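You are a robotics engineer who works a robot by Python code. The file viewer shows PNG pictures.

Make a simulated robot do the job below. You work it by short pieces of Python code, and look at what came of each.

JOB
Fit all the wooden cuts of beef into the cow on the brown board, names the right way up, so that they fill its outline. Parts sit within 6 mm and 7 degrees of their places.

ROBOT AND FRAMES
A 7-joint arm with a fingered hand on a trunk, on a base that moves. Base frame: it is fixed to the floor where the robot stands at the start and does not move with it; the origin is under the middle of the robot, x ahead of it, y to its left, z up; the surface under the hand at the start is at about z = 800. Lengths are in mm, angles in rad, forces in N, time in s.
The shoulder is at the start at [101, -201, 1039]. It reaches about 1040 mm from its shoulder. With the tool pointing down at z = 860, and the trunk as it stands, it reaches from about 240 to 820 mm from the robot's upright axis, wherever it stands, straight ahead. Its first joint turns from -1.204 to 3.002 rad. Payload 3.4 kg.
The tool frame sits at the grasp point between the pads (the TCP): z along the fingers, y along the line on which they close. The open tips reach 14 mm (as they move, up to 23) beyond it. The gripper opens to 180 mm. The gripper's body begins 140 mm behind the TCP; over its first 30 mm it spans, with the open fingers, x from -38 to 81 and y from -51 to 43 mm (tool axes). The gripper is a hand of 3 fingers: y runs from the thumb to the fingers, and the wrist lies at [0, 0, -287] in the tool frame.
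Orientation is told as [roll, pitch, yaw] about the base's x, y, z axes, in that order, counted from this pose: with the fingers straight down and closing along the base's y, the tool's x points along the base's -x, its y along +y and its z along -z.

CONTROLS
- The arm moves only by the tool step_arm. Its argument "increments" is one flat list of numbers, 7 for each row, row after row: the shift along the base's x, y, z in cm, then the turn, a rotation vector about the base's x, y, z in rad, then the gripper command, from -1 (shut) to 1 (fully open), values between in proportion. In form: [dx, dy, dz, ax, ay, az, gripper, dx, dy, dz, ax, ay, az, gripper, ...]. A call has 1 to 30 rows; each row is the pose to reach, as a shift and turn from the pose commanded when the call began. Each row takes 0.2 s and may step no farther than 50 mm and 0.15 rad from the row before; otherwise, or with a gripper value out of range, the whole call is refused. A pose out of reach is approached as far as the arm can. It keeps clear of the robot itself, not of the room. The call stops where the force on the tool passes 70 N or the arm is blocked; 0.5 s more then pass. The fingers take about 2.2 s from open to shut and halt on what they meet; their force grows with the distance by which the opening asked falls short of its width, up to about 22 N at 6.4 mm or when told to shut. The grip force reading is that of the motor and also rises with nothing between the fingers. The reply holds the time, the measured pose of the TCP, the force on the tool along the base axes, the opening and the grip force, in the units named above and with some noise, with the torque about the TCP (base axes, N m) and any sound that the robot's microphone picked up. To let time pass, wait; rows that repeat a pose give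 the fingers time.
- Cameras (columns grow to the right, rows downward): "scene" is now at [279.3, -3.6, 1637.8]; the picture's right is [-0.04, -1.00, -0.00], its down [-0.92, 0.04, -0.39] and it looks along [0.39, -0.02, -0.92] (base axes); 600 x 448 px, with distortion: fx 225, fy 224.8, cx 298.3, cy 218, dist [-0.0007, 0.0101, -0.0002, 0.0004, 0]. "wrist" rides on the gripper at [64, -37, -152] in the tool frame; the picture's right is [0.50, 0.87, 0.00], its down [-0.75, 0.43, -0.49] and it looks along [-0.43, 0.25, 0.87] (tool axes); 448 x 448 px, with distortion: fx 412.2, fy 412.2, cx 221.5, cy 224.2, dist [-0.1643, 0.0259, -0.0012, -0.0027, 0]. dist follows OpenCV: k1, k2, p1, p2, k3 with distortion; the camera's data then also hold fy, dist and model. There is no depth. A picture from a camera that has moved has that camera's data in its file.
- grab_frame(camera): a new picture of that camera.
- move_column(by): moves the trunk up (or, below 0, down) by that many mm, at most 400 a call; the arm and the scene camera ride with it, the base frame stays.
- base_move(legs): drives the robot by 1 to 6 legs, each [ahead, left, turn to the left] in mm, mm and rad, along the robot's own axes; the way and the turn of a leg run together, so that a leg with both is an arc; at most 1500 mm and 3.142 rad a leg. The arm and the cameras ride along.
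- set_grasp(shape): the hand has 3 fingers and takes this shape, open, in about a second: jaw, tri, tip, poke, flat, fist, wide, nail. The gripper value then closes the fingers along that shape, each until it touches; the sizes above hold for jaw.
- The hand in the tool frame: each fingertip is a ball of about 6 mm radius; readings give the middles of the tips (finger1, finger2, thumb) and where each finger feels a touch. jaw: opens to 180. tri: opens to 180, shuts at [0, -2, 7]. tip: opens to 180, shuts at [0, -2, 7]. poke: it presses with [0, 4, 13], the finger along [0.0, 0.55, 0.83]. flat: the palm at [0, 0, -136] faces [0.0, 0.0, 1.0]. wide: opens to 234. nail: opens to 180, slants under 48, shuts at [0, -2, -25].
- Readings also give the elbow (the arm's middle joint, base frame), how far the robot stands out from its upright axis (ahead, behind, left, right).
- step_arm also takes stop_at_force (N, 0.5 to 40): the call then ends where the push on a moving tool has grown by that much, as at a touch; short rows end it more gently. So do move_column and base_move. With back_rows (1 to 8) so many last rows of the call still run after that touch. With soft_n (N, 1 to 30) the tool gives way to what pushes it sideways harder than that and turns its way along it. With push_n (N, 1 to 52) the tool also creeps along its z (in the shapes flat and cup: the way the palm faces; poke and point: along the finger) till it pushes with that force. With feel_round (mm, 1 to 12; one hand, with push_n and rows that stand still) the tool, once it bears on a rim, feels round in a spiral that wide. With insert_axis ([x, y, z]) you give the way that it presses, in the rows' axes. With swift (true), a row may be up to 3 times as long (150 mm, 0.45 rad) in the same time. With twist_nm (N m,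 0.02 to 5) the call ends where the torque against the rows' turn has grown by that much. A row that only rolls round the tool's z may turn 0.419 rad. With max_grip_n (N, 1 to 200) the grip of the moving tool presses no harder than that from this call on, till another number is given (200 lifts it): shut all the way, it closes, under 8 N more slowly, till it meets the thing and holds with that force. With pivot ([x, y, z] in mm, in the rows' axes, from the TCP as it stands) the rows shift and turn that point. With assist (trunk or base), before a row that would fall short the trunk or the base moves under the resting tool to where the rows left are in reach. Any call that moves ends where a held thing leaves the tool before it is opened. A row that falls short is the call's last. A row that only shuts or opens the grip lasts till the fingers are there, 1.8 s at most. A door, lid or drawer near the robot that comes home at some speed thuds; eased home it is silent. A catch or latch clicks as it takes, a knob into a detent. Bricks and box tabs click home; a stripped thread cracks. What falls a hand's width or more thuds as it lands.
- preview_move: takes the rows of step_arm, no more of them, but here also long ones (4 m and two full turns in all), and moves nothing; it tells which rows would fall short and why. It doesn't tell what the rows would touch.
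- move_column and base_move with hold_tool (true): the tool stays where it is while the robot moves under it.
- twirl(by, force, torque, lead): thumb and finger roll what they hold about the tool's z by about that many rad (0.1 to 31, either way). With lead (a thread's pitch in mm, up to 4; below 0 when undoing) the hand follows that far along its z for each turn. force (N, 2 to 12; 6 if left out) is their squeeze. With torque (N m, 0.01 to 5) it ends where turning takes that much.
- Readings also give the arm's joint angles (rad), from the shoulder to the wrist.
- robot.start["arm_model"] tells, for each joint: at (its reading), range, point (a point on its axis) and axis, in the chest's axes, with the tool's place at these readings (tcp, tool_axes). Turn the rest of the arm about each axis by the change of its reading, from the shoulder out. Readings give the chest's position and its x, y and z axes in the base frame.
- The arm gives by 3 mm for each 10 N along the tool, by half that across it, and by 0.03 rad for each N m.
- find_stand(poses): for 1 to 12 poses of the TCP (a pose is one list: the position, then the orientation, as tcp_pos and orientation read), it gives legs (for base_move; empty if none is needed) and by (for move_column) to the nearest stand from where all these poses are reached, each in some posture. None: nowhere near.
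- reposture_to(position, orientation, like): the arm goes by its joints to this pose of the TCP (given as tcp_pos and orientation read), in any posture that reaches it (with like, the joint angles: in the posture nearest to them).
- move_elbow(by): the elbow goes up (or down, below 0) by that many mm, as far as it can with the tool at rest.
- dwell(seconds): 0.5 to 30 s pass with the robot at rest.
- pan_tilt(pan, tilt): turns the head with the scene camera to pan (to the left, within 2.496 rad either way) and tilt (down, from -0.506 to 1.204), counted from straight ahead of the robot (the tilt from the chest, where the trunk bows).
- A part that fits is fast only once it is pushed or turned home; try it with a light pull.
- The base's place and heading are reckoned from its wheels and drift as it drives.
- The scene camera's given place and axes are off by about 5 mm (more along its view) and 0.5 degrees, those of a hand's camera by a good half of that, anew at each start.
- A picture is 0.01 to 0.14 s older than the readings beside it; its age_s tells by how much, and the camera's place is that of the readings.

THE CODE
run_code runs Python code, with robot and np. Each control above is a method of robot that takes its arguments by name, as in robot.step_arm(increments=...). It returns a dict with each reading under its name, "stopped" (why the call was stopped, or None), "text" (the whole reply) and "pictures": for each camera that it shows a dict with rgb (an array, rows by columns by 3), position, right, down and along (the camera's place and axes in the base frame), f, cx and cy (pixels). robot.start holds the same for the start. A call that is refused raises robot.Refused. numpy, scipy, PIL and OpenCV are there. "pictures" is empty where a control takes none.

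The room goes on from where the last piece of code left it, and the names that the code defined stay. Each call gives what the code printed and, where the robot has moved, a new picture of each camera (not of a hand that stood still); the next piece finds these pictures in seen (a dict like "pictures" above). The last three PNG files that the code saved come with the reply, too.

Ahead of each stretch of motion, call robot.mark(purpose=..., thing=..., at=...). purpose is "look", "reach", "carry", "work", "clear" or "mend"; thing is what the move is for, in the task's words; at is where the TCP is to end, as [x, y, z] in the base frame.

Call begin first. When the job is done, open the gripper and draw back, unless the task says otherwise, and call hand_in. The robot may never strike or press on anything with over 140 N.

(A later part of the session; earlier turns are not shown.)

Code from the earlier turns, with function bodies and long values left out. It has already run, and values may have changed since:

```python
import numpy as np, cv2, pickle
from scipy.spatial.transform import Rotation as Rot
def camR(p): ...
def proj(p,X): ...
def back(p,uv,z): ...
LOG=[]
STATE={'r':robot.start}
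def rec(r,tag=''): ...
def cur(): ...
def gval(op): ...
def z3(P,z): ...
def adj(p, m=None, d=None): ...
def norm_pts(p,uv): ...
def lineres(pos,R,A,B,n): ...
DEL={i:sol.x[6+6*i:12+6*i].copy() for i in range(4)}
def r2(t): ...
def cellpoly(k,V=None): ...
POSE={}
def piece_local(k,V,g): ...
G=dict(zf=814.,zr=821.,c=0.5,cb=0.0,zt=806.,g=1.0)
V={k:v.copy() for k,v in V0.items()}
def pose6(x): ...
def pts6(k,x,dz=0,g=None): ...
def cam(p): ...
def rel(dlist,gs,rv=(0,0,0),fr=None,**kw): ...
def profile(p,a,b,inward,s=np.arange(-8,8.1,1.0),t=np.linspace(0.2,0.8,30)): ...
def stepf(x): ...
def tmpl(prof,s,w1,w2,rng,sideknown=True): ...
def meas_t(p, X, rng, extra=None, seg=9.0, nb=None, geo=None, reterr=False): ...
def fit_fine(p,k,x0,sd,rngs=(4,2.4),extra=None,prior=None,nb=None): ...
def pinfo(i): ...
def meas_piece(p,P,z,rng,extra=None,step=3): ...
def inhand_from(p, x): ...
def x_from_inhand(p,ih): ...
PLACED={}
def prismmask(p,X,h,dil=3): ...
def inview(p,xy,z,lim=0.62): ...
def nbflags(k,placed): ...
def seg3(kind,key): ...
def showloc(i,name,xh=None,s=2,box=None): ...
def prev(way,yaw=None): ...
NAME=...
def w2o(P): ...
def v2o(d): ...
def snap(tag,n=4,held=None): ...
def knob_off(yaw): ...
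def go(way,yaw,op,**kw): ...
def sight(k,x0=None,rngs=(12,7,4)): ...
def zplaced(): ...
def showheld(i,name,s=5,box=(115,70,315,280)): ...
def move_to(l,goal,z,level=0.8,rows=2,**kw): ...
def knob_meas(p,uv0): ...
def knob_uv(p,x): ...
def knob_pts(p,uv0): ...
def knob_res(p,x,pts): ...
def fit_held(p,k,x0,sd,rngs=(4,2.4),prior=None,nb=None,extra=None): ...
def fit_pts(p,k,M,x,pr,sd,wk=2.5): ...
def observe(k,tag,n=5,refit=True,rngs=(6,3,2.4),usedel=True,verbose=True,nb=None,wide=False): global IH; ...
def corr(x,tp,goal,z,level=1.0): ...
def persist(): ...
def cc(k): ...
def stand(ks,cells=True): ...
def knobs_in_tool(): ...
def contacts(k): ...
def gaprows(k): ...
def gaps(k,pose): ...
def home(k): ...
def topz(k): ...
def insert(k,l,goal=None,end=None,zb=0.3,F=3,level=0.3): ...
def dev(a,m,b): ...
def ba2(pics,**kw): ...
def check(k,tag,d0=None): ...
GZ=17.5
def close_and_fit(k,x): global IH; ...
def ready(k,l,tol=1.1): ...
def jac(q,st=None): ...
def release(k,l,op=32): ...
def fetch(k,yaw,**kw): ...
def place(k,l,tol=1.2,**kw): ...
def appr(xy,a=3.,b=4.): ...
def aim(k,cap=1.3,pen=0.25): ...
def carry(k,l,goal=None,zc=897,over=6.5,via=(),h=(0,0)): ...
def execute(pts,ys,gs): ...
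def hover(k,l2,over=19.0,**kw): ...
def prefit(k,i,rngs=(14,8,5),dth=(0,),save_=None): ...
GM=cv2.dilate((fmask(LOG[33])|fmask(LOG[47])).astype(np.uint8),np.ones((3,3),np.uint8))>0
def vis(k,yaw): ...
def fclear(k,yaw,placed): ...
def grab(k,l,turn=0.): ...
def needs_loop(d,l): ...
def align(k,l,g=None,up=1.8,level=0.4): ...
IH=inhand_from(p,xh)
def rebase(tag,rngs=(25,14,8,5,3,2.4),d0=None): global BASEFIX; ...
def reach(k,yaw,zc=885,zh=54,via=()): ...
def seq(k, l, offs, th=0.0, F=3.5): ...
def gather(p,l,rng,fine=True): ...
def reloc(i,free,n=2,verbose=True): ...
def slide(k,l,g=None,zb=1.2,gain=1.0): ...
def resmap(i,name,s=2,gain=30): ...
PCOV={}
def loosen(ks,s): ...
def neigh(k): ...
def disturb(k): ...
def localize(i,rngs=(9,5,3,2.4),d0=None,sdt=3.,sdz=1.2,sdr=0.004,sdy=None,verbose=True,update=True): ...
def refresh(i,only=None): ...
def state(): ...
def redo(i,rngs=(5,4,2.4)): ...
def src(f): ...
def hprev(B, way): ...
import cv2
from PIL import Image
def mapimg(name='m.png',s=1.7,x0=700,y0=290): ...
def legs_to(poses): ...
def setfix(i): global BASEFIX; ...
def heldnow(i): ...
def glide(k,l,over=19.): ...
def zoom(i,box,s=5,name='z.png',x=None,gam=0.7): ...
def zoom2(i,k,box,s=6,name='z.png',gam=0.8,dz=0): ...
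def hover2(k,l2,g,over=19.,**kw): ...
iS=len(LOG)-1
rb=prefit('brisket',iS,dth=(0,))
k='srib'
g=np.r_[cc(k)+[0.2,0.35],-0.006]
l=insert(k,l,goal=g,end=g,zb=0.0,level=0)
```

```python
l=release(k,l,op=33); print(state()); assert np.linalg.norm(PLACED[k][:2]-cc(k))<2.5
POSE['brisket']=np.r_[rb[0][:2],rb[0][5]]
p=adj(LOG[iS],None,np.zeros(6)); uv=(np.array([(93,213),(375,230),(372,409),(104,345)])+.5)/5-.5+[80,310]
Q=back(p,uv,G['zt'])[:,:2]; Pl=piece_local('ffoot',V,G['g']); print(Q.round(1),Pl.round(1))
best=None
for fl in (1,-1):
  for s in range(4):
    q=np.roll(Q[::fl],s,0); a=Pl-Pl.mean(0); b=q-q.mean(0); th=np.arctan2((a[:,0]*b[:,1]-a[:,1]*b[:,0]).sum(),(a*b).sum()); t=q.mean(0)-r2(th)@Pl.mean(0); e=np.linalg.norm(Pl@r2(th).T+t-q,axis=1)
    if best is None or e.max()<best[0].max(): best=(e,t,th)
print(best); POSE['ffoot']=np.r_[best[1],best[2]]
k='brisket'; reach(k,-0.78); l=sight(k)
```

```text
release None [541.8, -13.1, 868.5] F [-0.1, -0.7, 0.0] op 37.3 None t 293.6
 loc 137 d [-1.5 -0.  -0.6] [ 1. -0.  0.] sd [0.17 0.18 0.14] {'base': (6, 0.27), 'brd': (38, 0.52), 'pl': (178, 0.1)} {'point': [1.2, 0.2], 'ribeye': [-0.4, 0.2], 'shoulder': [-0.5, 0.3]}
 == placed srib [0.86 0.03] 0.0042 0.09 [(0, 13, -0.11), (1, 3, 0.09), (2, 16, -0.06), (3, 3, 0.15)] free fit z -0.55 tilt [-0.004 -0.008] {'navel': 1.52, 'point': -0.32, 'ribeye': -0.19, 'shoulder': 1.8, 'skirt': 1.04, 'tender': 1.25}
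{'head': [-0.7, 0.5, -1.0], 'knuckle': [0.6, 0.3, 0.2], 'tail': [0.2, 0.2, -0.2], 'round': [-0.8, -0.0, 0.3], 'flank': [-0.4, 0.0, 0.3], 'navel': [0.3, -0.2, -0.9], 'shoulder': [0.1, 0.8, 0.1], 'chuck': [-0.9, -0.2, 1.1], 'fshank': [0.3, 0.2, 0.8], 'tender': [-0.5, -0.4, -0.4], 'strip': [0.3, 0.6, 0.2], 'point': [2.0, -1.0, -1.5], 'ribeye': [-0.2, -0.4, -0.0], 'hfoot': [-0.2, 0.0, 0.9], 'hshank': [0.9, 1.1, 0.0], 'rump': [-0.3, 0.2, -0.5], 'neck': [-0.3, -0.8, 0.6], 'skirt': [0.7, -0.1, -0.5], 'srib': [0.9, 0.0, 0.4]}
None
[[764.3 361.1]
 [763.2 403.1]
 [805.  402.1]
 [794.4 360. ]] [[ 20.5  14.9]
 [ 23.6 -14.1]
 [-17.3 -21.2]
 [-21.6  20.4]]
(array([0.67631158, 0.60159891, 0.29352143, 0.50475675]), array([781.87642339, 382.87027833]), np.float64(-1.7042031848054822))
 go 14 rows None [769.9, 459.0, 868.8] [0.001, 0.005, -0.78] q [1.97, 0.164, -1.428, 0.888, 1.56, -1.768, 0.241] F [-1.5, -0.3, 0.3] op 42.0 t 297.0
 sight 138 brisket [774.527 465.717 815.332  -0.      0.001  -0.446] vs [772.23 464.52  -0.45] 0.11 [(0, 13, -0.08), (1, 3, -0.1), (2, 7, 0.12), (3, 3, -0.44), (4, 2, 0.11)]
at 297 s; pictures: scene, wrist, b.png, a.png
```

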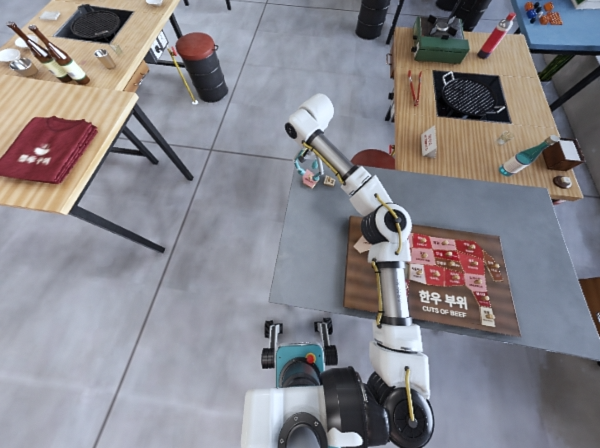

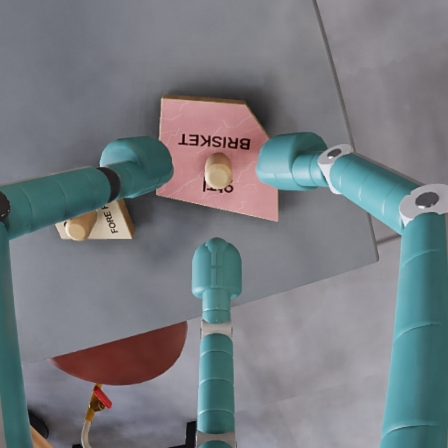

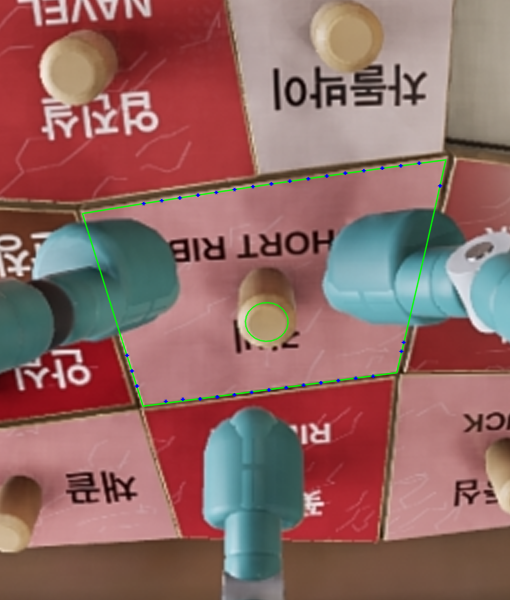

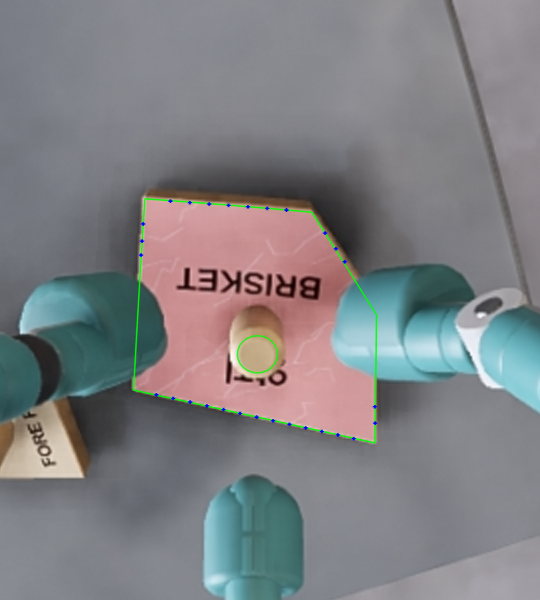

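```python
PLACED['point']=np.r_[cc('point')+[0.7,-1.3],-0.01]; PLACED['ribeye']=np.r_[cc('ribeye')+[0.3,-0.4],0.001]; PLACED['shoulder']=np.r_[cc('shoulder')+[0.4,0.3],0.005]
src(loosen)
for j in ['point','ribeye','shoulder','srib']: PCOV[j]=np.diag([0.5**2,0.5**2,0.008**2])
STATE['bias']=(-0.5,-0.5)
l2=grab(k,l); l=hover(k,l2,over=21); print(state())
```

```text
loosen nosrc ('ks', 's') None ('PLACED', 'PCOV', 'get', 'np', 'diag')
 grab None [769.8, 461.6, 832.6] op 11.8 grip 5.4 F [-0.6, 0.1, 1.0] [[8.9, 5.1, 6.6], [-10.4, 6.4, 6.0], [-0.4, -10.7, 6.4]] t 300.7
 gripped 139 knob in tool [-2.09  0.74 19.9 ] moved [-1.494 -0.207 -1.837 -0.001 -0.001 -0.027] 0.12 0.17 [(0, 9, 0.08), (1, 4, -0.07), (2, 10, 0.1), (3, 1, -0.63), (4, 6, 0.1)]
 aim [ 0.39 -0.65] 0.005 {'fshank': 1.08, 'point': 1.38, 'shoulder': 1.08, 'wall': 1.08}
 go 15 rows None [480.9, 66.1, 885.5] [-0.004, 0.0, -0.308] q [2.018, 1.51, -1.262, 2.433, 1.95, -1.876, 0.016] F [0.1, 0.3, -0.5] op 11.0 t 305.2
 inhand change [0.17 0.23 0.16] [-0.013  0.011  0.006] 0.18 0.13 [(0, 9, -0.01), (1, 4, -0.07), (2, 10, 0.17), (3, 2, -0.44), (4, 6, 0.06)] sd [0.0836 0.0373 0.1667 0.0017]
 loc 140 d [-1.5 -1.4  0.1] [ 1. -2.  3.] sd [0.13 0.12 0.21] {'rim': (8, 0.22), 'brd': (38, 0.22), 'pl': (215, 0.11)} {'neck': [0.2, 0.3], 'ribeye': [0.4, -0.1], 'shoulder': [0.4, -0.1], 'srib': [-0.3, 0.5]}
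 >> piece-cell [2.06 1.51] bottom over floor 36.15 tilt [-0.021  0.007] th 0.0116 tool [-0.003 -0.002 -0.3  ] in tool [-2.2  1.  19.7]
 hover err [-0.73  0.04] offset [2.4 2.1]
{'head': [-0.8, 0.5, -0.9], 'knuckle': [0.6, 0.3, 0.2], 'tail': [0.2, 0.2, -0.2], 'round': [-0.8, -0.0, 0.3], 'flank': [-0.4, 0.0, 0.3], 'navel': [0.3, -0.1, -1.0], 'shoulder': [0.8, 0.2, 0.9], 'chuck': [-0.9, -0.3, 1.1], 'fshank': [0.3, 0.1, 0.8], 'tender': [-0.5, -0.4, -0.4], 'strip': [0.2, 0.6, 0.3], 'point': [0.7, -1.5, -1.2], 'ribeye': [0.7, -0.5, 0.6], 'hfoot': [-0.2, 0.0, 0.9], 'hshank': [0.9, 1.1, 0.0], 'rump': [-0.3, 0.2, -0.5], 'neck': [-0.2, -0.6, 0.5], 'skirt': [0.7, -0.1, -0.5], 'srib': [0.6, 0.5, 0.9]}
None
at 305 s; pictures: scene, wrist, w.png
```

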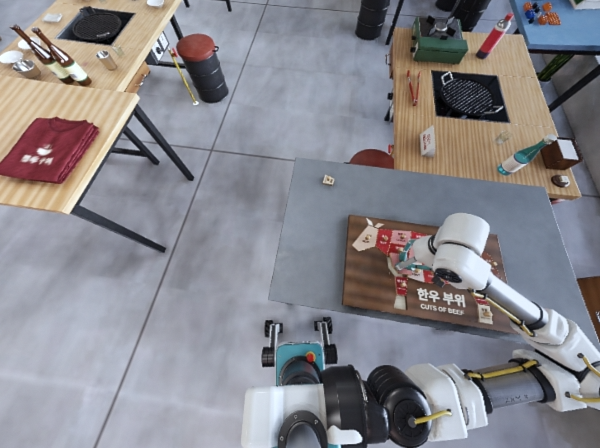

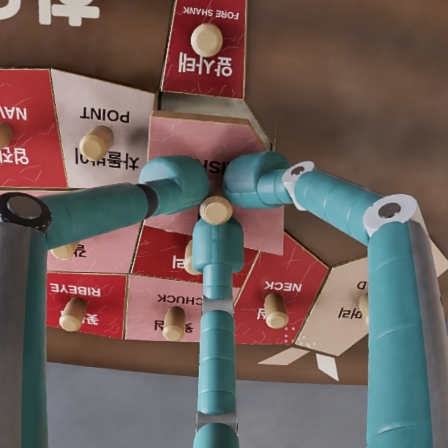

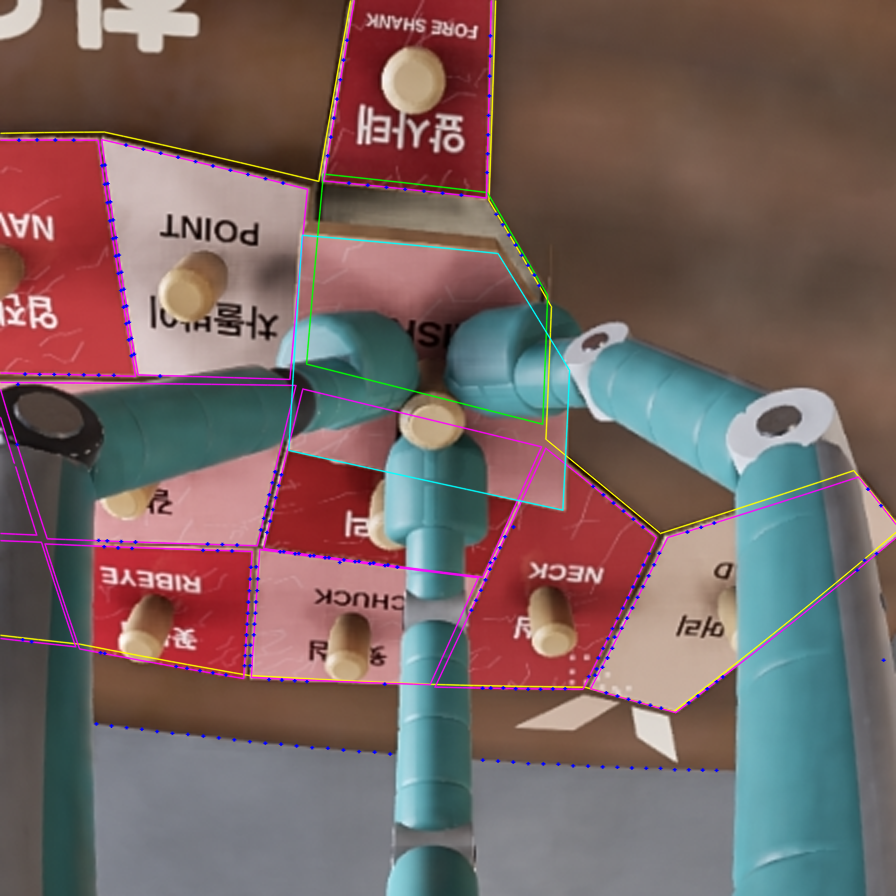

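```python
l=place(k,l,tol=1.2); disturb(k)
```

```text
align 2 [ -1.47  -2.08 -22.25] [ 0.     -0.     -0.0055] None F [0.4, 1.0, -0.8] t 306.2
 inhand change [-0.    0.01 -0.04] [0.003 0.002 0.001] 0.18 0.12 [(0, 9, 0.11), (1, 4, -0.11), (2, 10, 0.2), (3, 2, -0.4), (4, 6, 0.03)] sd [0.08   0.0376 0.1596 0.0016]
 loc 141 d [-2.3 -0.9 -0.6] [ 1. -2.  2.] sd [0.1  0.08 0.17] {'brd': (34, 0.24), 'pl': (193, 0.12)} {}
 >> piece-cell [ 1.67 -1.34] bottom over floor 12.46 tilt [-0.019  0.008] th 0.0128 tool [-0.003 -0.002 -0.3  ] in tool [-2.2  1.  19.8]
 gaps {'fshank': 2.36, 'point': 0.45, 'shoulder': 0.03, 'wall': 1.77} off aim [ 1.15 -0.5 ]
 align 1 [-0.97  0.81  0.  ] [ 0.     -0.     -0.0088] None F [-0.2, 0.1, -0.5] t 306.7
 inhand change [ 0.    0.01 -0.02] [-0.     0.    -0.001] 0.15 0.14 [(0, 9, 0.03), (1, 4, -0.1), (2, 10, 0.23), (3, 2, -0.59), (4, 6, -0.0)] sd [0.0834 0.0369 0.1645 0.0016]
 loc 142 d [-1.4 -1.7  0.7] [ 0. -3.  3.] sd [0.1  0.07 0.16] {'brd': (35, 0.2), 'pl': (193, 0.11)} {}
 >> piece-cell [ 0.87 -0.52] bottom over floor 12.35 tilt [-0.019  0.009] th 0.0032 tool [-0.003 -0.001 -0.309] in tool [-2.2  1.  19.8]
 gaps {'fshank': 1.54, 'point': 1.59, 'shoulder': 1.08, 'wall': 1.14} off aim [0.25 0.26]
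 insert [ -0.11   0.02 -12.55] [ 0.     -0.     -0.0002]  F [0.2, 0.2, 0.5] T [0.0, 0.0, 0.0] op 11.8 5.6 t 307.8
 inhand change [ 0.14 -0.05  0.31] [-0.002 -0.005 -0.007] 0.31 0.2 [(0, 9, -0.06), (1, 4, -0.14), (2, 10, 0.43), (3, 2, -0.25), (4, 6, 0.06)] sd [0.0864 0.0394 0.1803 0.0019]
 loc 143 d [-0.9 -1.7 -0.4] [-1. -5.  2.] sd [0.11 0.07 0.15] {'brd': (34, 0.32), 'pl': (185, 0.12)} {}
 >> piece-cell [ 0.16 -0.68] bottom over floor -0.31 tilt [-0.022  0.004] th -0.0034 tool [-0.004 -0.002 -0.309] in tool [-2.3  1.  19.5]
 gaps {'fshank': 0.6, 'point': 1.66, 'shoulder': 1.57, 'wall': 1.09} off home [ 0.16 -0.68]
at 308 s; pictures: scene, wrist, w1.png
```

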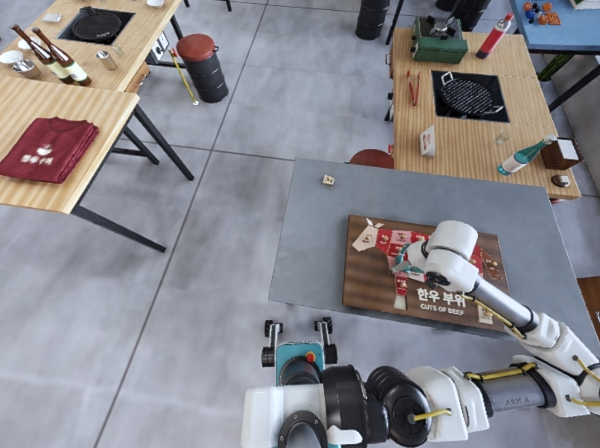

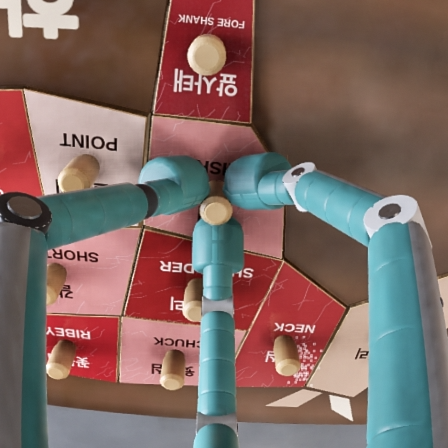

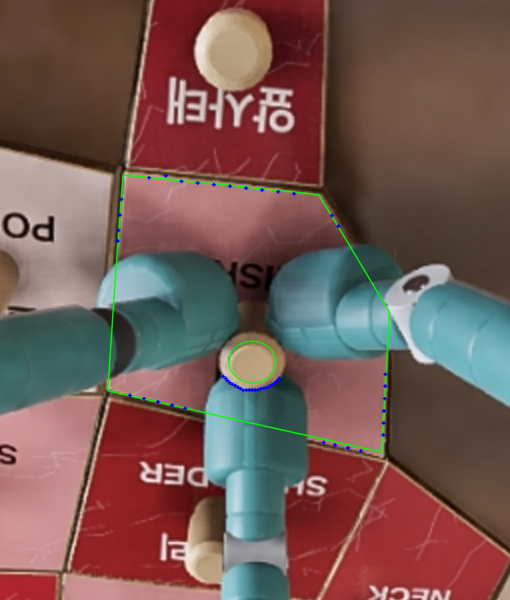

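```python
def release2(k,l,op=32,up=42):
    p0,o0=cur(); robot.mark(purpose='clear',thing=NAME[k]+' cut',at=[float(p0[0]),float(p0[1]),float(p0[2]+up)])
    r=rel([(0,0,0.3)],[gval(op)])
    if r.get('touch'): raise RuntimeError(r['text'])
    r=rel([(0,0,8),(0,0,(8+up)/2),(0,0,up)],[gval(op),gval(op+4),gval(op+8)])
    print(' release',r['stopped'],r['tcp_pos'],'F',r['contact_force'],'op',r['opening'],r.get('touch'),'t',r['time_s'])
    PLACED[k]=np.r_[l['x'][:2],l['x'][5]]; return check(k,k+'_free')
l=release2(k,l); print(state())
print([(round(float(y),2),round(float(vis('ffoot',y)),2)) for y in np.arange(0.6,1.2,0.05)])
b0=np.array(STATE['r']['robot x, y, heading']); B2=np.r_[b0[:2]+r2(b0[2])@[-15,165],b0[2]]; print(B2)
pk=w2o(np.r_[POSE['ffoot'][:2],0])[:2]; ce=w2o(np.r_[cc('ffoot'),0])[:2]
print(hprev(B2,[(*pk,885,-0.8),(*pk,828,-0.8),(*pk,897,-0.8),(*ce,897,0.9),(*ce,845,0.9)]))
```

```text
release None [477.7, 65.0, 891.5] F [0.0, 0.1, 0.2] op 38.0 None t 310.5
 loc 144 d [-1.6 -1.1 -1.1] [-0. -1.  3.] sd [0.21 0.22 0.31] {'brd': (44, 0.12), 'pl': (232, 0.11)} {'ribeye': [-0.3, 0.1]}
 == placed brisket [-0.04 -0.02] -0.021 0.26 [(0, 13, -0.28), (1, 4, 0.01), (2, 7, -0.3), (3, 3, -0.03), (4, 2, -0.06)] free fit z 0.06 tilt [ 0.004 -0.02 ] {'fshank': -0.01, 'point': 2.3, 'shoulder': 1.34, 'wall': 0.17}
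{'head': [-0.8, 0.3, -0.8], 'knuckle': [0.6, 0.3, 0.2], 'tail': [0.2, 0.2, -0.2], 'round': [-0.8, -0.0, 0.3], 'flank': [-0.4, 0.0, 0.3], 'navel': [0.2, 0.1, -1.3], 'shoulder': [1.0, 0.4, -0.2], 'chuck': [-0.9, -0.5, 1.0], 'fshank': [0.3, 0.2, 0.7], 'tender': [-0.4, -0.4, -0.6], 'strip': [0.5, 0.6, 0.1], 'point': [0.7, -1.3, -1.3], 'ribeye': [0.5, -0.4, 0.7], 'hfoot': [-0.2, 0.0, 0.9], 'hshank': [0.9, 1.1, 0.0], 'rump': [-0.3, 0.2, -0.5], 'neck': [-0.1, -0.7, 0.3], 'skirt': [0.7, -0.1, -0.5], 'srib': [0.7, 0.5, -0.4], 'brisket': [-0.0, -0.0, -2.1]}
None
[(0.6, 2.74), (0.65, 2.49), (0.7, 3.5), (0.75, 1.26), (0.8, 1.33), (0.85, 1.3), (0.9, 1.09), (0.95, 1.55), (1.0, 1.5), (1.05, 1.52), (1.1, 2.24), (1.15, 4.03)]
[-93.98436002 448.02359289   0.298     ]
every row is in reach
at 310 s; pictures: scene, wrist, b.png
```

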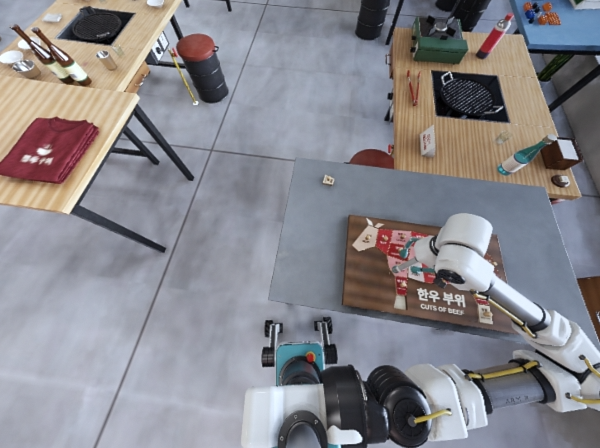

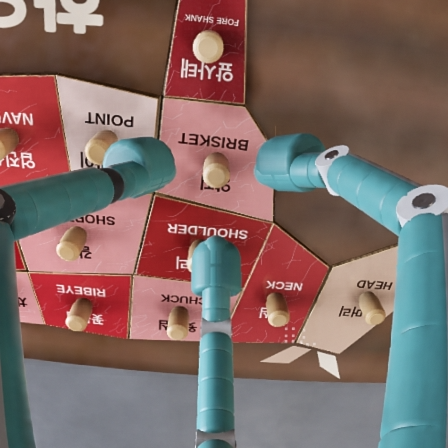

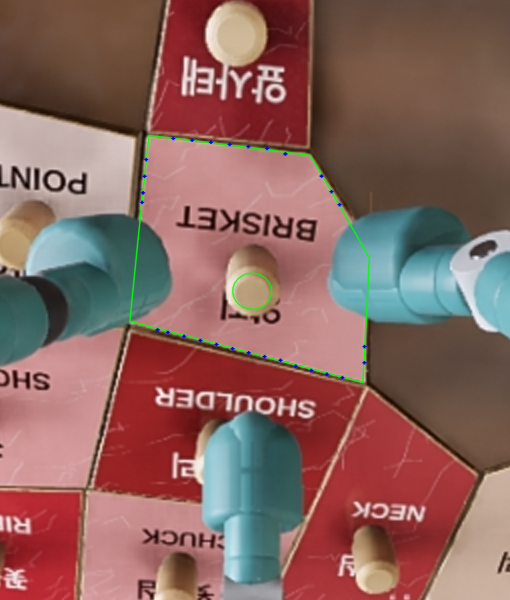

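```python
k='ffoot'; t=w2o(np.r_[POSE[k][:2],G['zt']+GZ]); robot.mark(purpose='reach',thing='fore foot cut',at=[float(a) for a in t])
r=rec(robot.base_move(legs=[[-15.,165.,0.]])); print(STATE['r']['text'])
i,lr=snap('standL2',5); p=localize(i,rngs=(25,14,8,5,3,2.4),sdt=12,sdy=0.015); showloc(i,'w.png',s=2); print(DEL[i])
```

```text
time_s: 312.5
tcp_pos: [416.6, 214.7, 890.1]
orientation: [-0.005, 0.001, -0.315]
contact_force: [0.7, 0.4, 0.9]
torque: [0.02, -0.02, 0.0]
opening: 38.0
grip_force: 0.0
shape: jaw
fingertips: [[22.0, 13.0, 7.5], [-23.1, 12.6, 7.3], [0.0, -26.0, 8.6]]
joint angles: [1.997, 1.511, -1.22, 2.431, 1.967, -1.89, 0.026]
elbow: [224.1, -71.5, 1060.2]
trunk travel left (down, up): [-152.0, 391.0]
robot x, y, heading: [-90.8, 440.4, 0.3]
stands out: [492.0, 284.0, 265.0, 662.0]
chest position: [-8.6, 460.5, 1045.7]
chest axes: [[0.9197, 0.2828, -0.2724], [-0.2924, 0.9563, 0.0054], [0.262, 0.0747, 0.9622]]
head pan, tilt: [-0.042, 1.164]
 loc 145 d [-1.8 -0.9 -0.5] [-1. -2.  2.] sd [0.47 0.27 0.57] {'brd': (55, 0.31), 'pl': (83, 0.16)} {'shoulder': [-0.1, -0.3]}
[-1.84722766 -0.88664362 -0.46545484 -0.00133769 -0.00187212  0.00202632]
at 312 s; pictures: scene, wrist, w.png
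```

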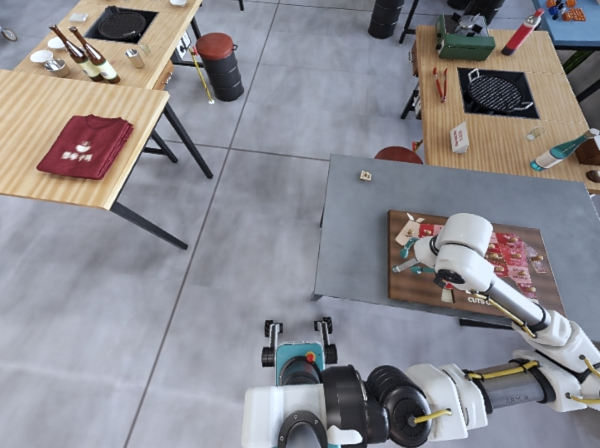

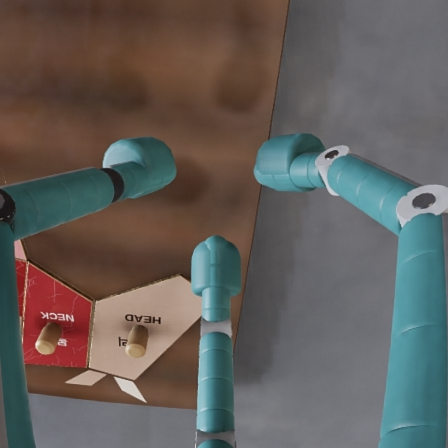

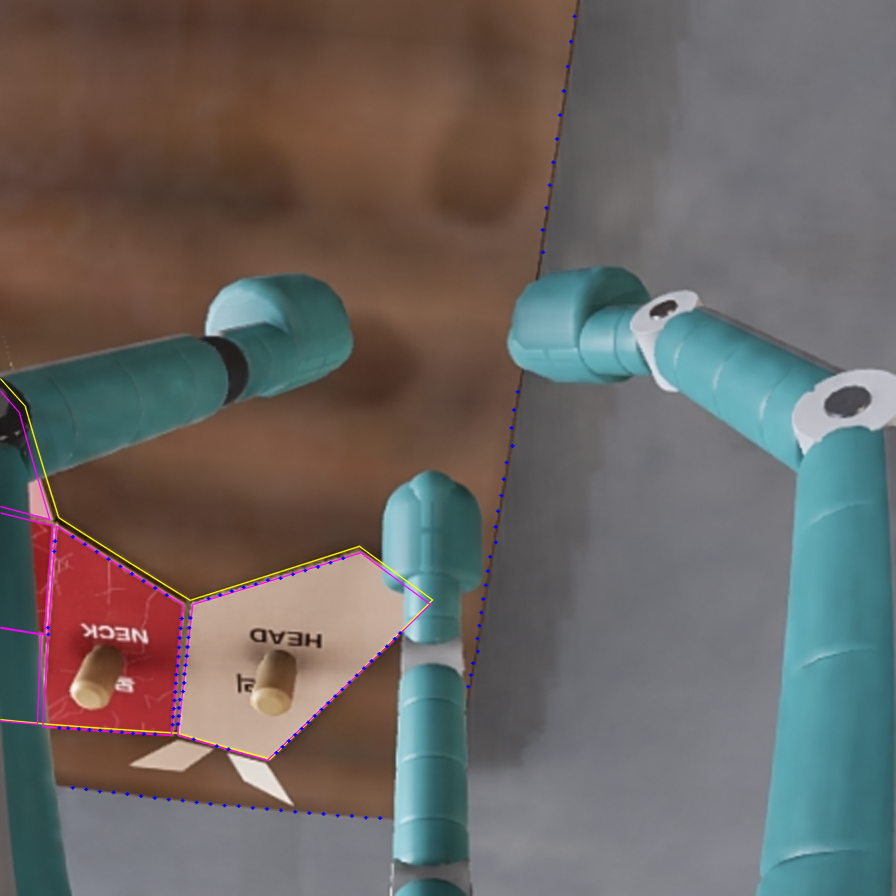

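```python
reach(k,-0.8); l=sight(k)
```

```text
go 11 rows None [779.7, 376.5, 870.8] [0.003, -0.002, -0.802] q [1.948, 0.506, -1.401, 0.918, 1.501, -1.794, -0.059] F [0.6, 0.4, 0.0] op 39.7 t 315.9
 sight 146 ffoot [784.195 382.425 813.134  -0.001   0.002  -1.701] vs [781.88 382.87  -1.7 ] 0.16 [(0, 1, -1.1), (1, 7, 0.08), (2, 2, -0.09), (3, 3, 0.2)]
at 316 s; pictures: scene, wrist, a.png
```

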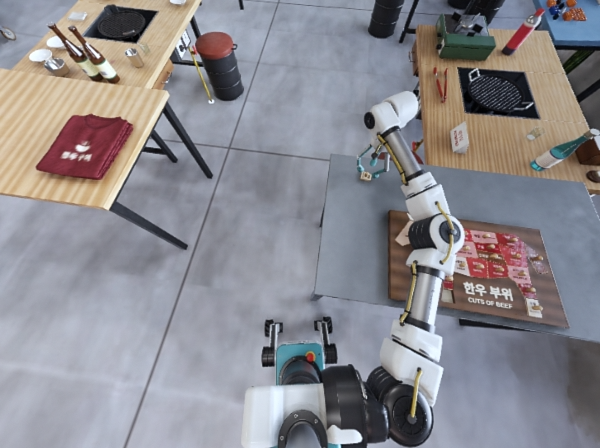

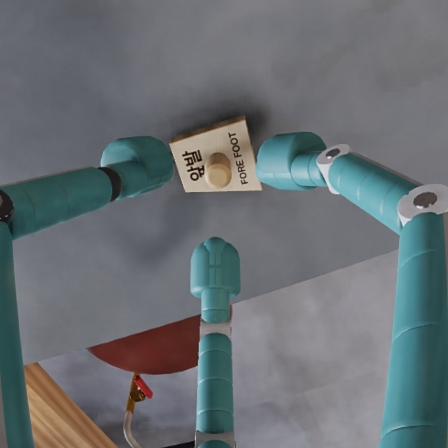

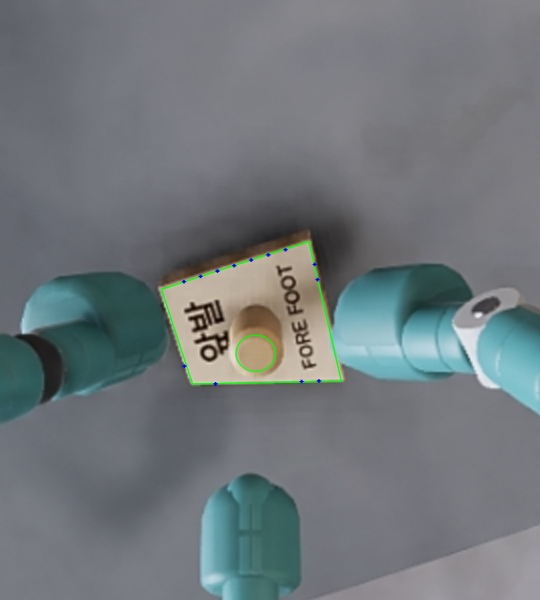

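```python
def crop(p,X,cols,cen,half=55,s=5,gam=0.7):
    c=np.round(proj(p,np.array([cen]))[0]).astype(int); box=np.r_[c-half,c+half]; im=np.pad(np.array(p['rgb']),((200,200),(200,200),(0,0)))[box[1]+200:box[3]+200,box[0]+200:box[2]+200]
    im=cv2.resize((255*(im/255.)**gam).astype(np.uint8),None,fx=s,fy=s,interpolation=cv2.INTER_CUBIC)
    for A,col in zip(X,cols):
        for q in np.round(((proj(p,A)-box[:2])+.5)*s-.5).astype(int): cv2.circle(im,(int(q[0]),int(q[1])),3,col,1,cv2.LINE_AA)
    return im
ims=[crop(cam(l),[pts6(k,l['x'])],[(0,255,0)],l['x'][:3])]
cand=[]
for i,e in enumerate(LOG):
    if i not in DEL: continue
    p=adj(e,None,DEL[i]); X=z3(cellpoly(k,V),G['zr'])
    if ((X-p['position'])@p['along']<50).any(): continue
    uv=proj(p,X)
    if (uv>5).all() and (uv<443).all() and GM[uv[:,1].astype(int),uv[:,0].astype(int)].sum()<=1 and (((X-p['position'])@p['along'])/np.linalg.norm(X-p['position'],axis=1)>0.75).all(): cand.append((round(np.linalg.norm(X[0]-p['position'])),i))
cand.sort(); print(cand)
for _,i in cand[:3]:
    p=adj(LOG[i],None,DEL[i]); ims.append(crop(p,[z3(cellpoly(k,V),G['zr']),z3(cellpoly(k,V),G['zf'])],[(255,255,0),(0,255,0)],np.r_[cc(k),G['zr']]))
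while len(ims)<4: ims.append(ims[0]*0)
Image.fromarray(np.vstack([np.hstack(ims[:2]),np.hstack(ims[2:4])])).save('z.png')
```

```text
[(181, 66), (203, 67), (213, 63)]
at 316 s; pictures: z.png
```

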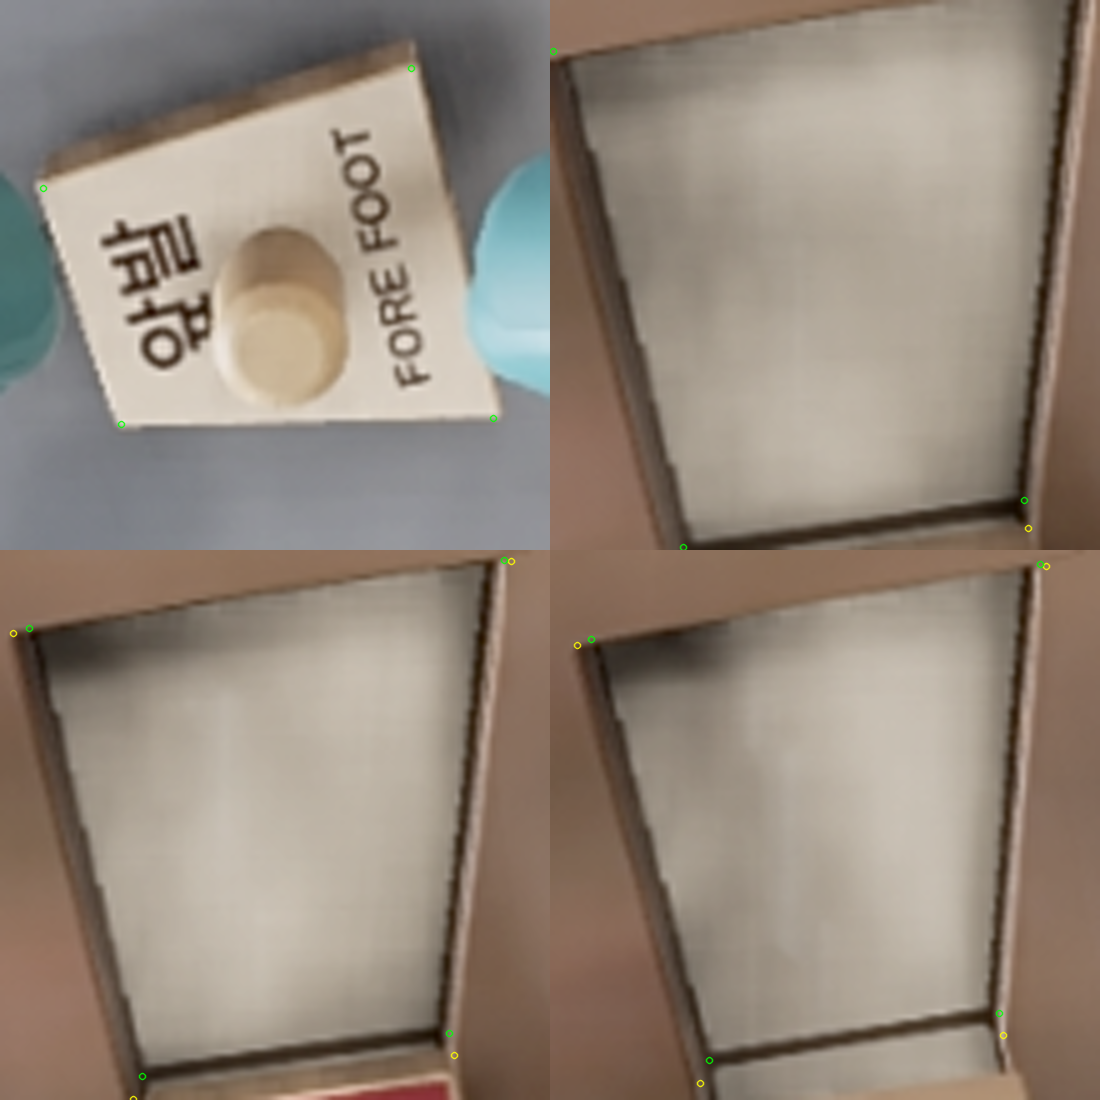

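```python
l2=grab(k,l); showheld(len(LOG)-1,'w1.png',s=4,box=(130,100,310,270))
```

```text
grab None [781.1, 378.7, 829.3] op 11.4 grip 5.3 F [0.5, -0.7, 0.2] [[9.4, 6.2, 6.6], [-9.5, 5.6, 7.5], [0.2, -11.5, 6.5]] t 318.8
 gripped 147 knob in tool [-1.09  0.36 19.5 ] moved [-1.264 -0.053 -2.014  0.002  0.005  0.021] 0.11 0.1 [(1, 6, 0.01), (3, 2, 0.11)]
at 319 s; pictures: scene, wrist, w1.png
```

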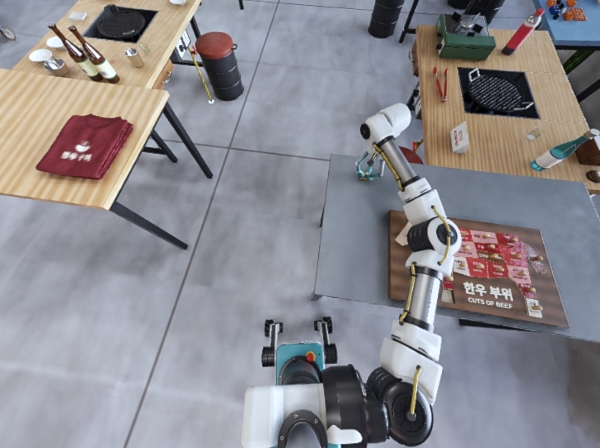

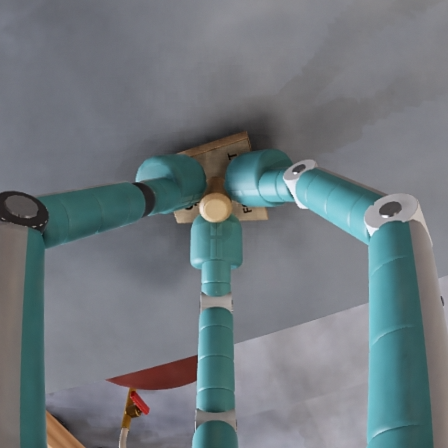

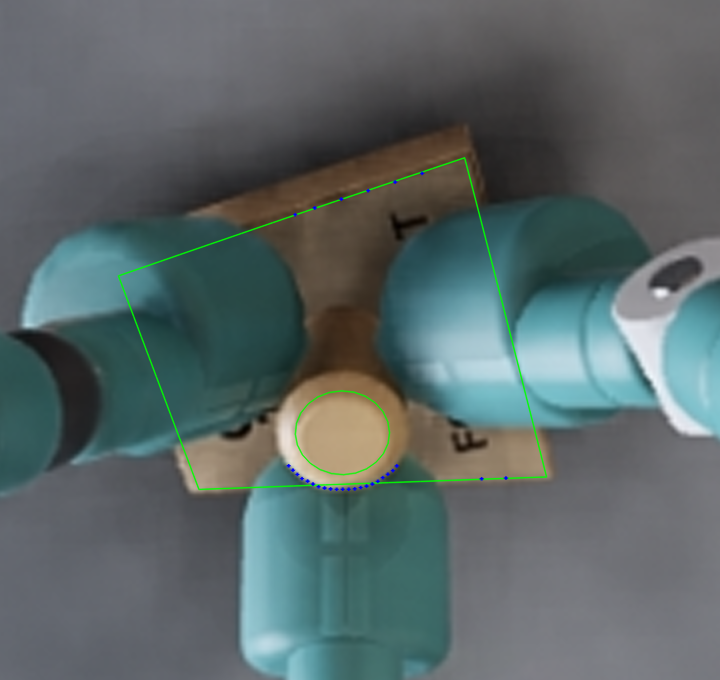

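```python
STATE['bias']=(-1.0,-1.5)
l=hover(k,l2,over=17); print(state()); zoom(len(LOG)-1,(110,100,310,250),s=5,x=l['x'])
```

```text
aim [0. 0.] 0.0 {'fshank': 1.3, 'wall': 0.55}
 go 17 rows None [366.3, 45.5, 877.8] [0.002, -0.002, 0.877] q [1.805, 1.984, -1.1, 2.377, 1.902, -1.854, -1.707] F [0.1, -0.1, -0.7] op 10.7 t 323.6
 inhand change [-0.   -0.38 -0.04] [-0.032  0.012 -0.011] 0.07 0.15 [(1, 6, 0.03), (3, 2, 0.04)] sd [0.4494 0.2506 0.4055 0.0136]
 loc 148 d [-1.2 -0.6  0.3] [ 0.  1. -0.] sd [0.31 0.23 0.59] {'rim': (1, 0.88), 'brd': (34, 0.62), 'pl': (56, 0.1)} {}
 >> piece-cell [3.92 0.37] bottom over floor 29.03 tilt [-0.039  0.014] th -0.0104 tool [ 0.005 -0.001  0.882] in tool [-0.8  0.1 19.5]
 hover err [ 0.81 -0.4 ] offset [3.1 0.8]
{'head': [-0.7, 0.2, -0.9], 'knuckle': [0.6, 0.3, 0.2], 'tail': [0.2, 0.2, -0.2], 'round': [-0.8, -0.0, 0.3], 'flank': [-0.4, 0.0, 0.3], 'navel': [0.2, 0.1, -1.3], 'shoulder': [0.9, 0.1, 0.2], 'chuck': [-0.9, -0.5, 1.0], 'fshank': [0.0, 0.2, 0.8], 'tender': [-0.4, -0.4, -0.6], 'strip': [0.5, 0.6, 0.1], 'point': [0.7, -1.1, -1.3], 'ribeye': [0.5, -0.4, 0.7], 'hfoot': [-0.2, 0.0, 0.9], 'hshank': [0.9, 1.1, 0.0], 'rump': [-0.3, 0.2, -0.5], 'neck': [-0.1, -0.6, 0.4], 'skirt': [0.7, -0.1, -0.5], 'srib': [0.7, 0.5, -0.4], 'brisket': [-0.1, 0.1, -1.9]}
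None
at 324 s; pictures: scene, wrist, w.png, z.png
```

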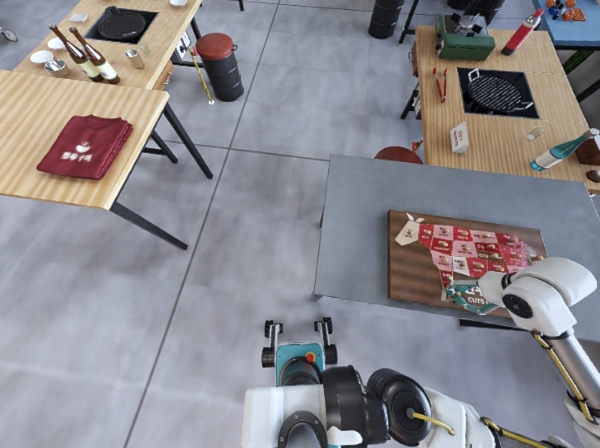

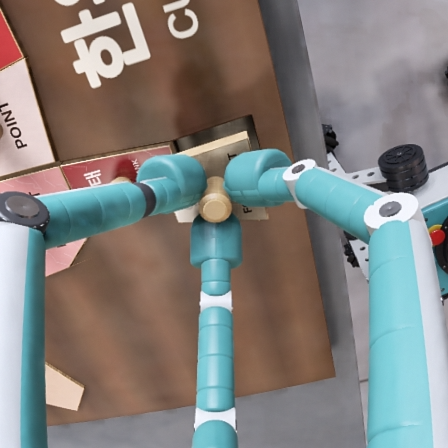

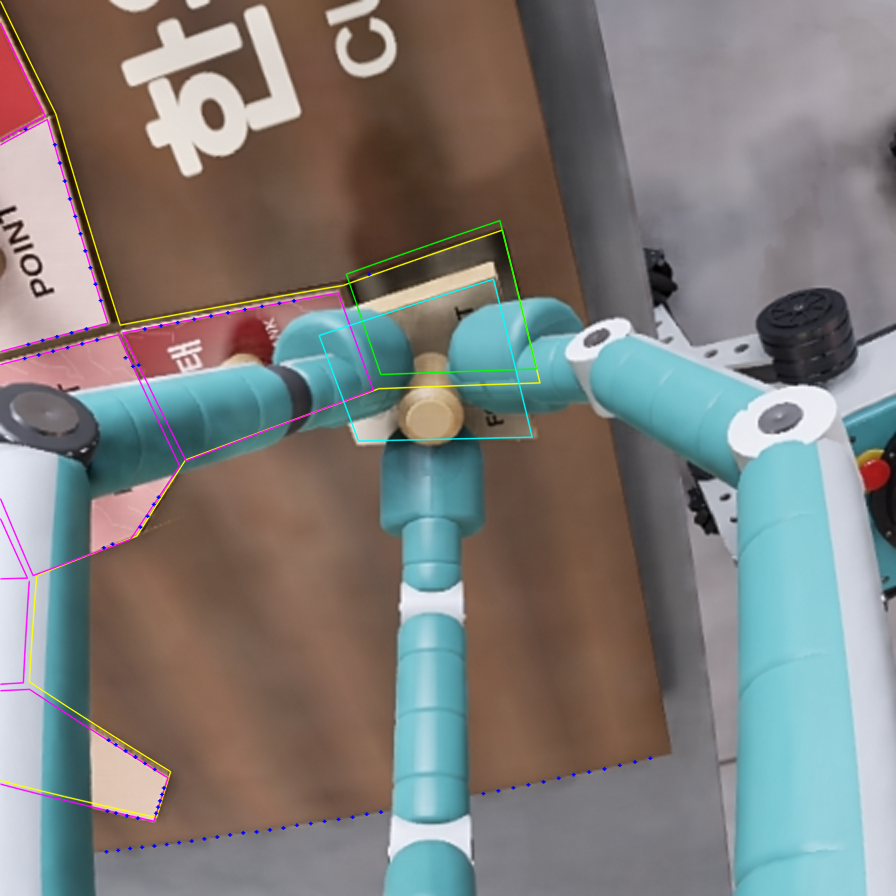

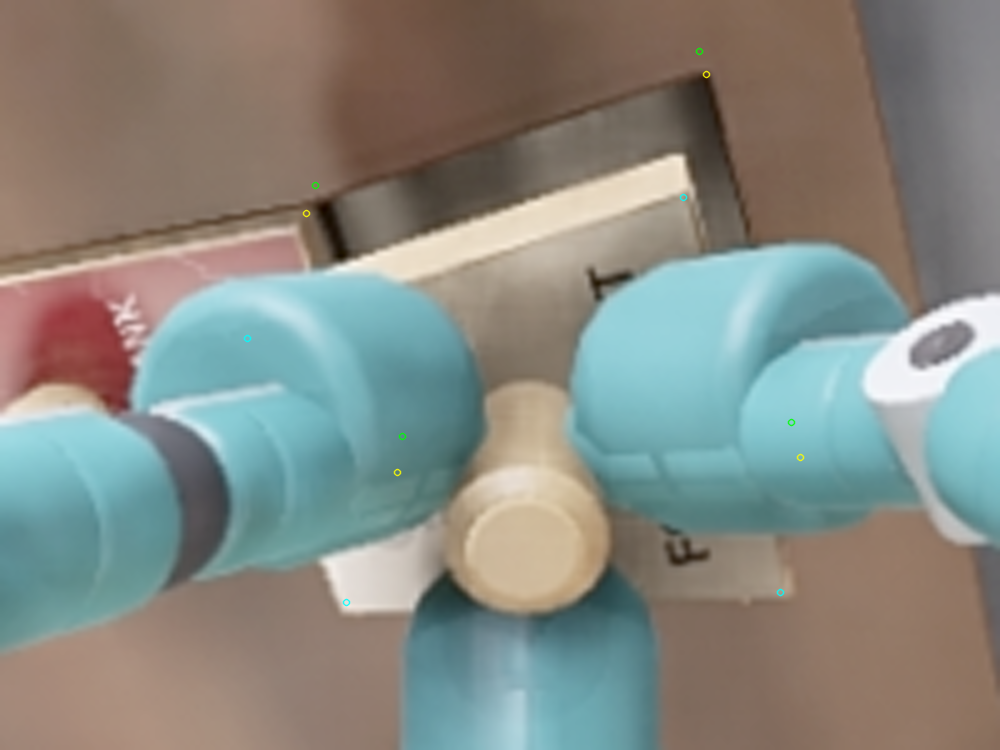

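```python
from scipy.ndimage import map_coordinates, gaussian_filter
from scipy.optimize import least_squares
iF,lF=snap('ffoot_still',14,(k,IH))
def epts(rgb,a,b,rng=2.0,n=None):
    im=gaussian_filter(np.array(rgb,float),(0.5,0.5,0)); a=np.array(a,float); b=np.array(b,float); L=np.linalg.norm(b-a); t=(b-a)/L; nn=np.array([-t[1],t[0]]); s=np.arange(-rng-1,rng+1.01,0.1); out=[]
    for u in np.linspace(0,1,n or max(3,int(L/1.5))):
        P=a+(b-a)*u+s[:,None]*nn; pr=np.stack([map_coordinates(im[...,c],[P[:,1],P[:,0]],order=3,prefilter=True,mode='nearest') for c in range(3)],1) if False else np.stack([map_coordinates(SPL[c],[P[:,1],P[:,0]],order=3,prefilter=False) for c in range(3)],1)
        gq=np.linalg.norm(np.gradient(pr,axis=0),axis=1); gq[np.abs(s)>rng]=0; out.append(P[np.argmax(gq)])
    return np.array(out)
from scipy.ndimage import spline_filter
def prep(rgb):
    global SPL
    im=gaussian_filter(np.array(rgb,float),(0.5,0.5,0)); SPL=[spline_filter(im[...,c]) for c in range(3)]
uz=lambda P,b:(np.array(P,float)+.5)/5-.5+b
prep(lF['rgb']); bF=(110,100)
EF={'top1':epts(lF['rgb'],*uz([(450,277),(670,199)],bF)),'low1':epts(lF['rgb'],*uz([(400,254),(665,159)],bF)),
    's3a':epts(lF['rgb'],*uz([(352,613),(392,612)],bF)),'s3b':epts(lF['rgb'],*uz([(680,601),(735,600)],bF)),
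    's0':epts(lF['rgb'],*uz([(327,574),(338,603)],bF)),'s2':epts(lF['rgb'],*uz([(781,550),(791,586)],bF)),'s2t':epts(lF['rgb'],*uz([(697,205),(706,240)],bF))}
lH=LOG[101]; prep(lH['rgb']); bH=(75,100)
EH={'top1':epts(lH['rgb'],*uz([(640,281),(925,210)],bH)),'low1':epts(lH['rgb'],*uz([(570,257),(915,171)],bH)),
    's3a':epts(lH['rgb'],*uz([(482,662),(560,651)],bH)),'s3b':epts(lH['rgb'],*uz([(850,605),(1005,582)],bH)),
    's0':epts(lH['rgb'],*uz([(440,587),(463,650)],bH)),'s2':epts(lH['rgb'],*uz([(1018,548),(1023,570)],bH)),'s2t':epts(lH['rgb'],*uz([(951,212),(959,240)],bH))}
def eres(p,kk,x,E):
    T=pts6(kk,x); nz=Rot.from_rotvec([x[3],x[4],0]).apply([0,0,1.]); out={}
    for nm,uv in E.items():
        e={'top1':1,'low1':1,'s3a':3,'s3b':3,'s0':0,'s2':2,'s2t':2}[nm]; A,B_=T[e],T[(e+1)%4]
        if nm=='low1': A,B_=A-nz*G['hp'],B_-nz*G['hp']
        out[nm]=lineres(p['position'],camR(p),A,B_,norm_pts(p,uv))
    return out
pH=adj(lH,None,DEL[101]); RH=eres(pH,'hfoot',lH['x'],EH); print('hfoot',{a:(round(np.median(b),2),round(b.std(),2)) for a,b in RH.items()})
pF=adj(LOG[148],None,DEL[148]); RF=eres(pF,'ffoot',l['x'],EF); print('ffoot',{a:(round(np.median(b),2),round(b.std(),2)) for a,b in RF.items()})
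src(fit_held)
def drawE(rgb,E,b,s=5):
    im=cv2.resize(np.array(rgb)[b[1]+15:b[1]+145,b[0]+45:b[0]+215],None,fx=s,fy=s,interpolation=cv2.INTER_CUBIC)
    for uv in E.values():
        for q in np.round((uv-[b[0]+45,b[1]+15]+.5)*s-.5).astype(int): cv2.circle(im,(int(q[0]),int(q[1])),1,(0,0,255),-1)
    return im
Image.fromarray(np.vstack([drawE(lF['rgb'],EF,bF),drawE(lH['rgb'],EH,bH)])).save('z.png')
```

```text
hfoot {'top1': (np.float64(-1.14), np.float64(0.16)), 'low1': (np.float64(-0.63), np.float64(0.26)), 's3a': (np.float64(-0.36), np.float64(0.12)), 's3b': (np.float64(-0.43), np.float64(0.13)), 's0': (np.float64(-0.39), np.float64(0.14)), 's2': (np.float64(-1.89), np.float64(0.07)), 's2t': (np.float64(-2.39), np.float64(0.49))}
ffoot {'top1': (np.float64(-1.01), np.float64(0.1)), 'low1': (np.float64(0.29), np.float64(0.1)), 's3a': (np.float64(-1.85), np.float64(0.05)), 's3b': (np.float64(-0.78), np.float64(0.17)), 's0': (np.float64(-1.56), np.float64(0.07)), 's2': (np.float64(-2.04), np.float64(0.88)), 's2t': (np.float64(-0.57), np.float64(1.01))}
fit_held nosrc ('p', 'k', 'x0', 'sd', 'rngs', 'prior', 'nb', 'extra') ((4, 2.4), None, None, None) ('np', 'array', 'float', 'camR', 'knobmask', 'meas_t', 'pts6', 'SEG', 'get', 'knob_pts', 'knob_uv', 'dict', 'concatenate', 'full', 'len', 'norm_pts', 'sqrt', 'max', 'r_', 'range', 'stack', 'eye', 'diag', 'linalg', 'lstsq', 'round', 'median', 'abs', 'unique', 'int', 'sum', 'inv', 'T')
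at 324 s; pictures: z.png
```

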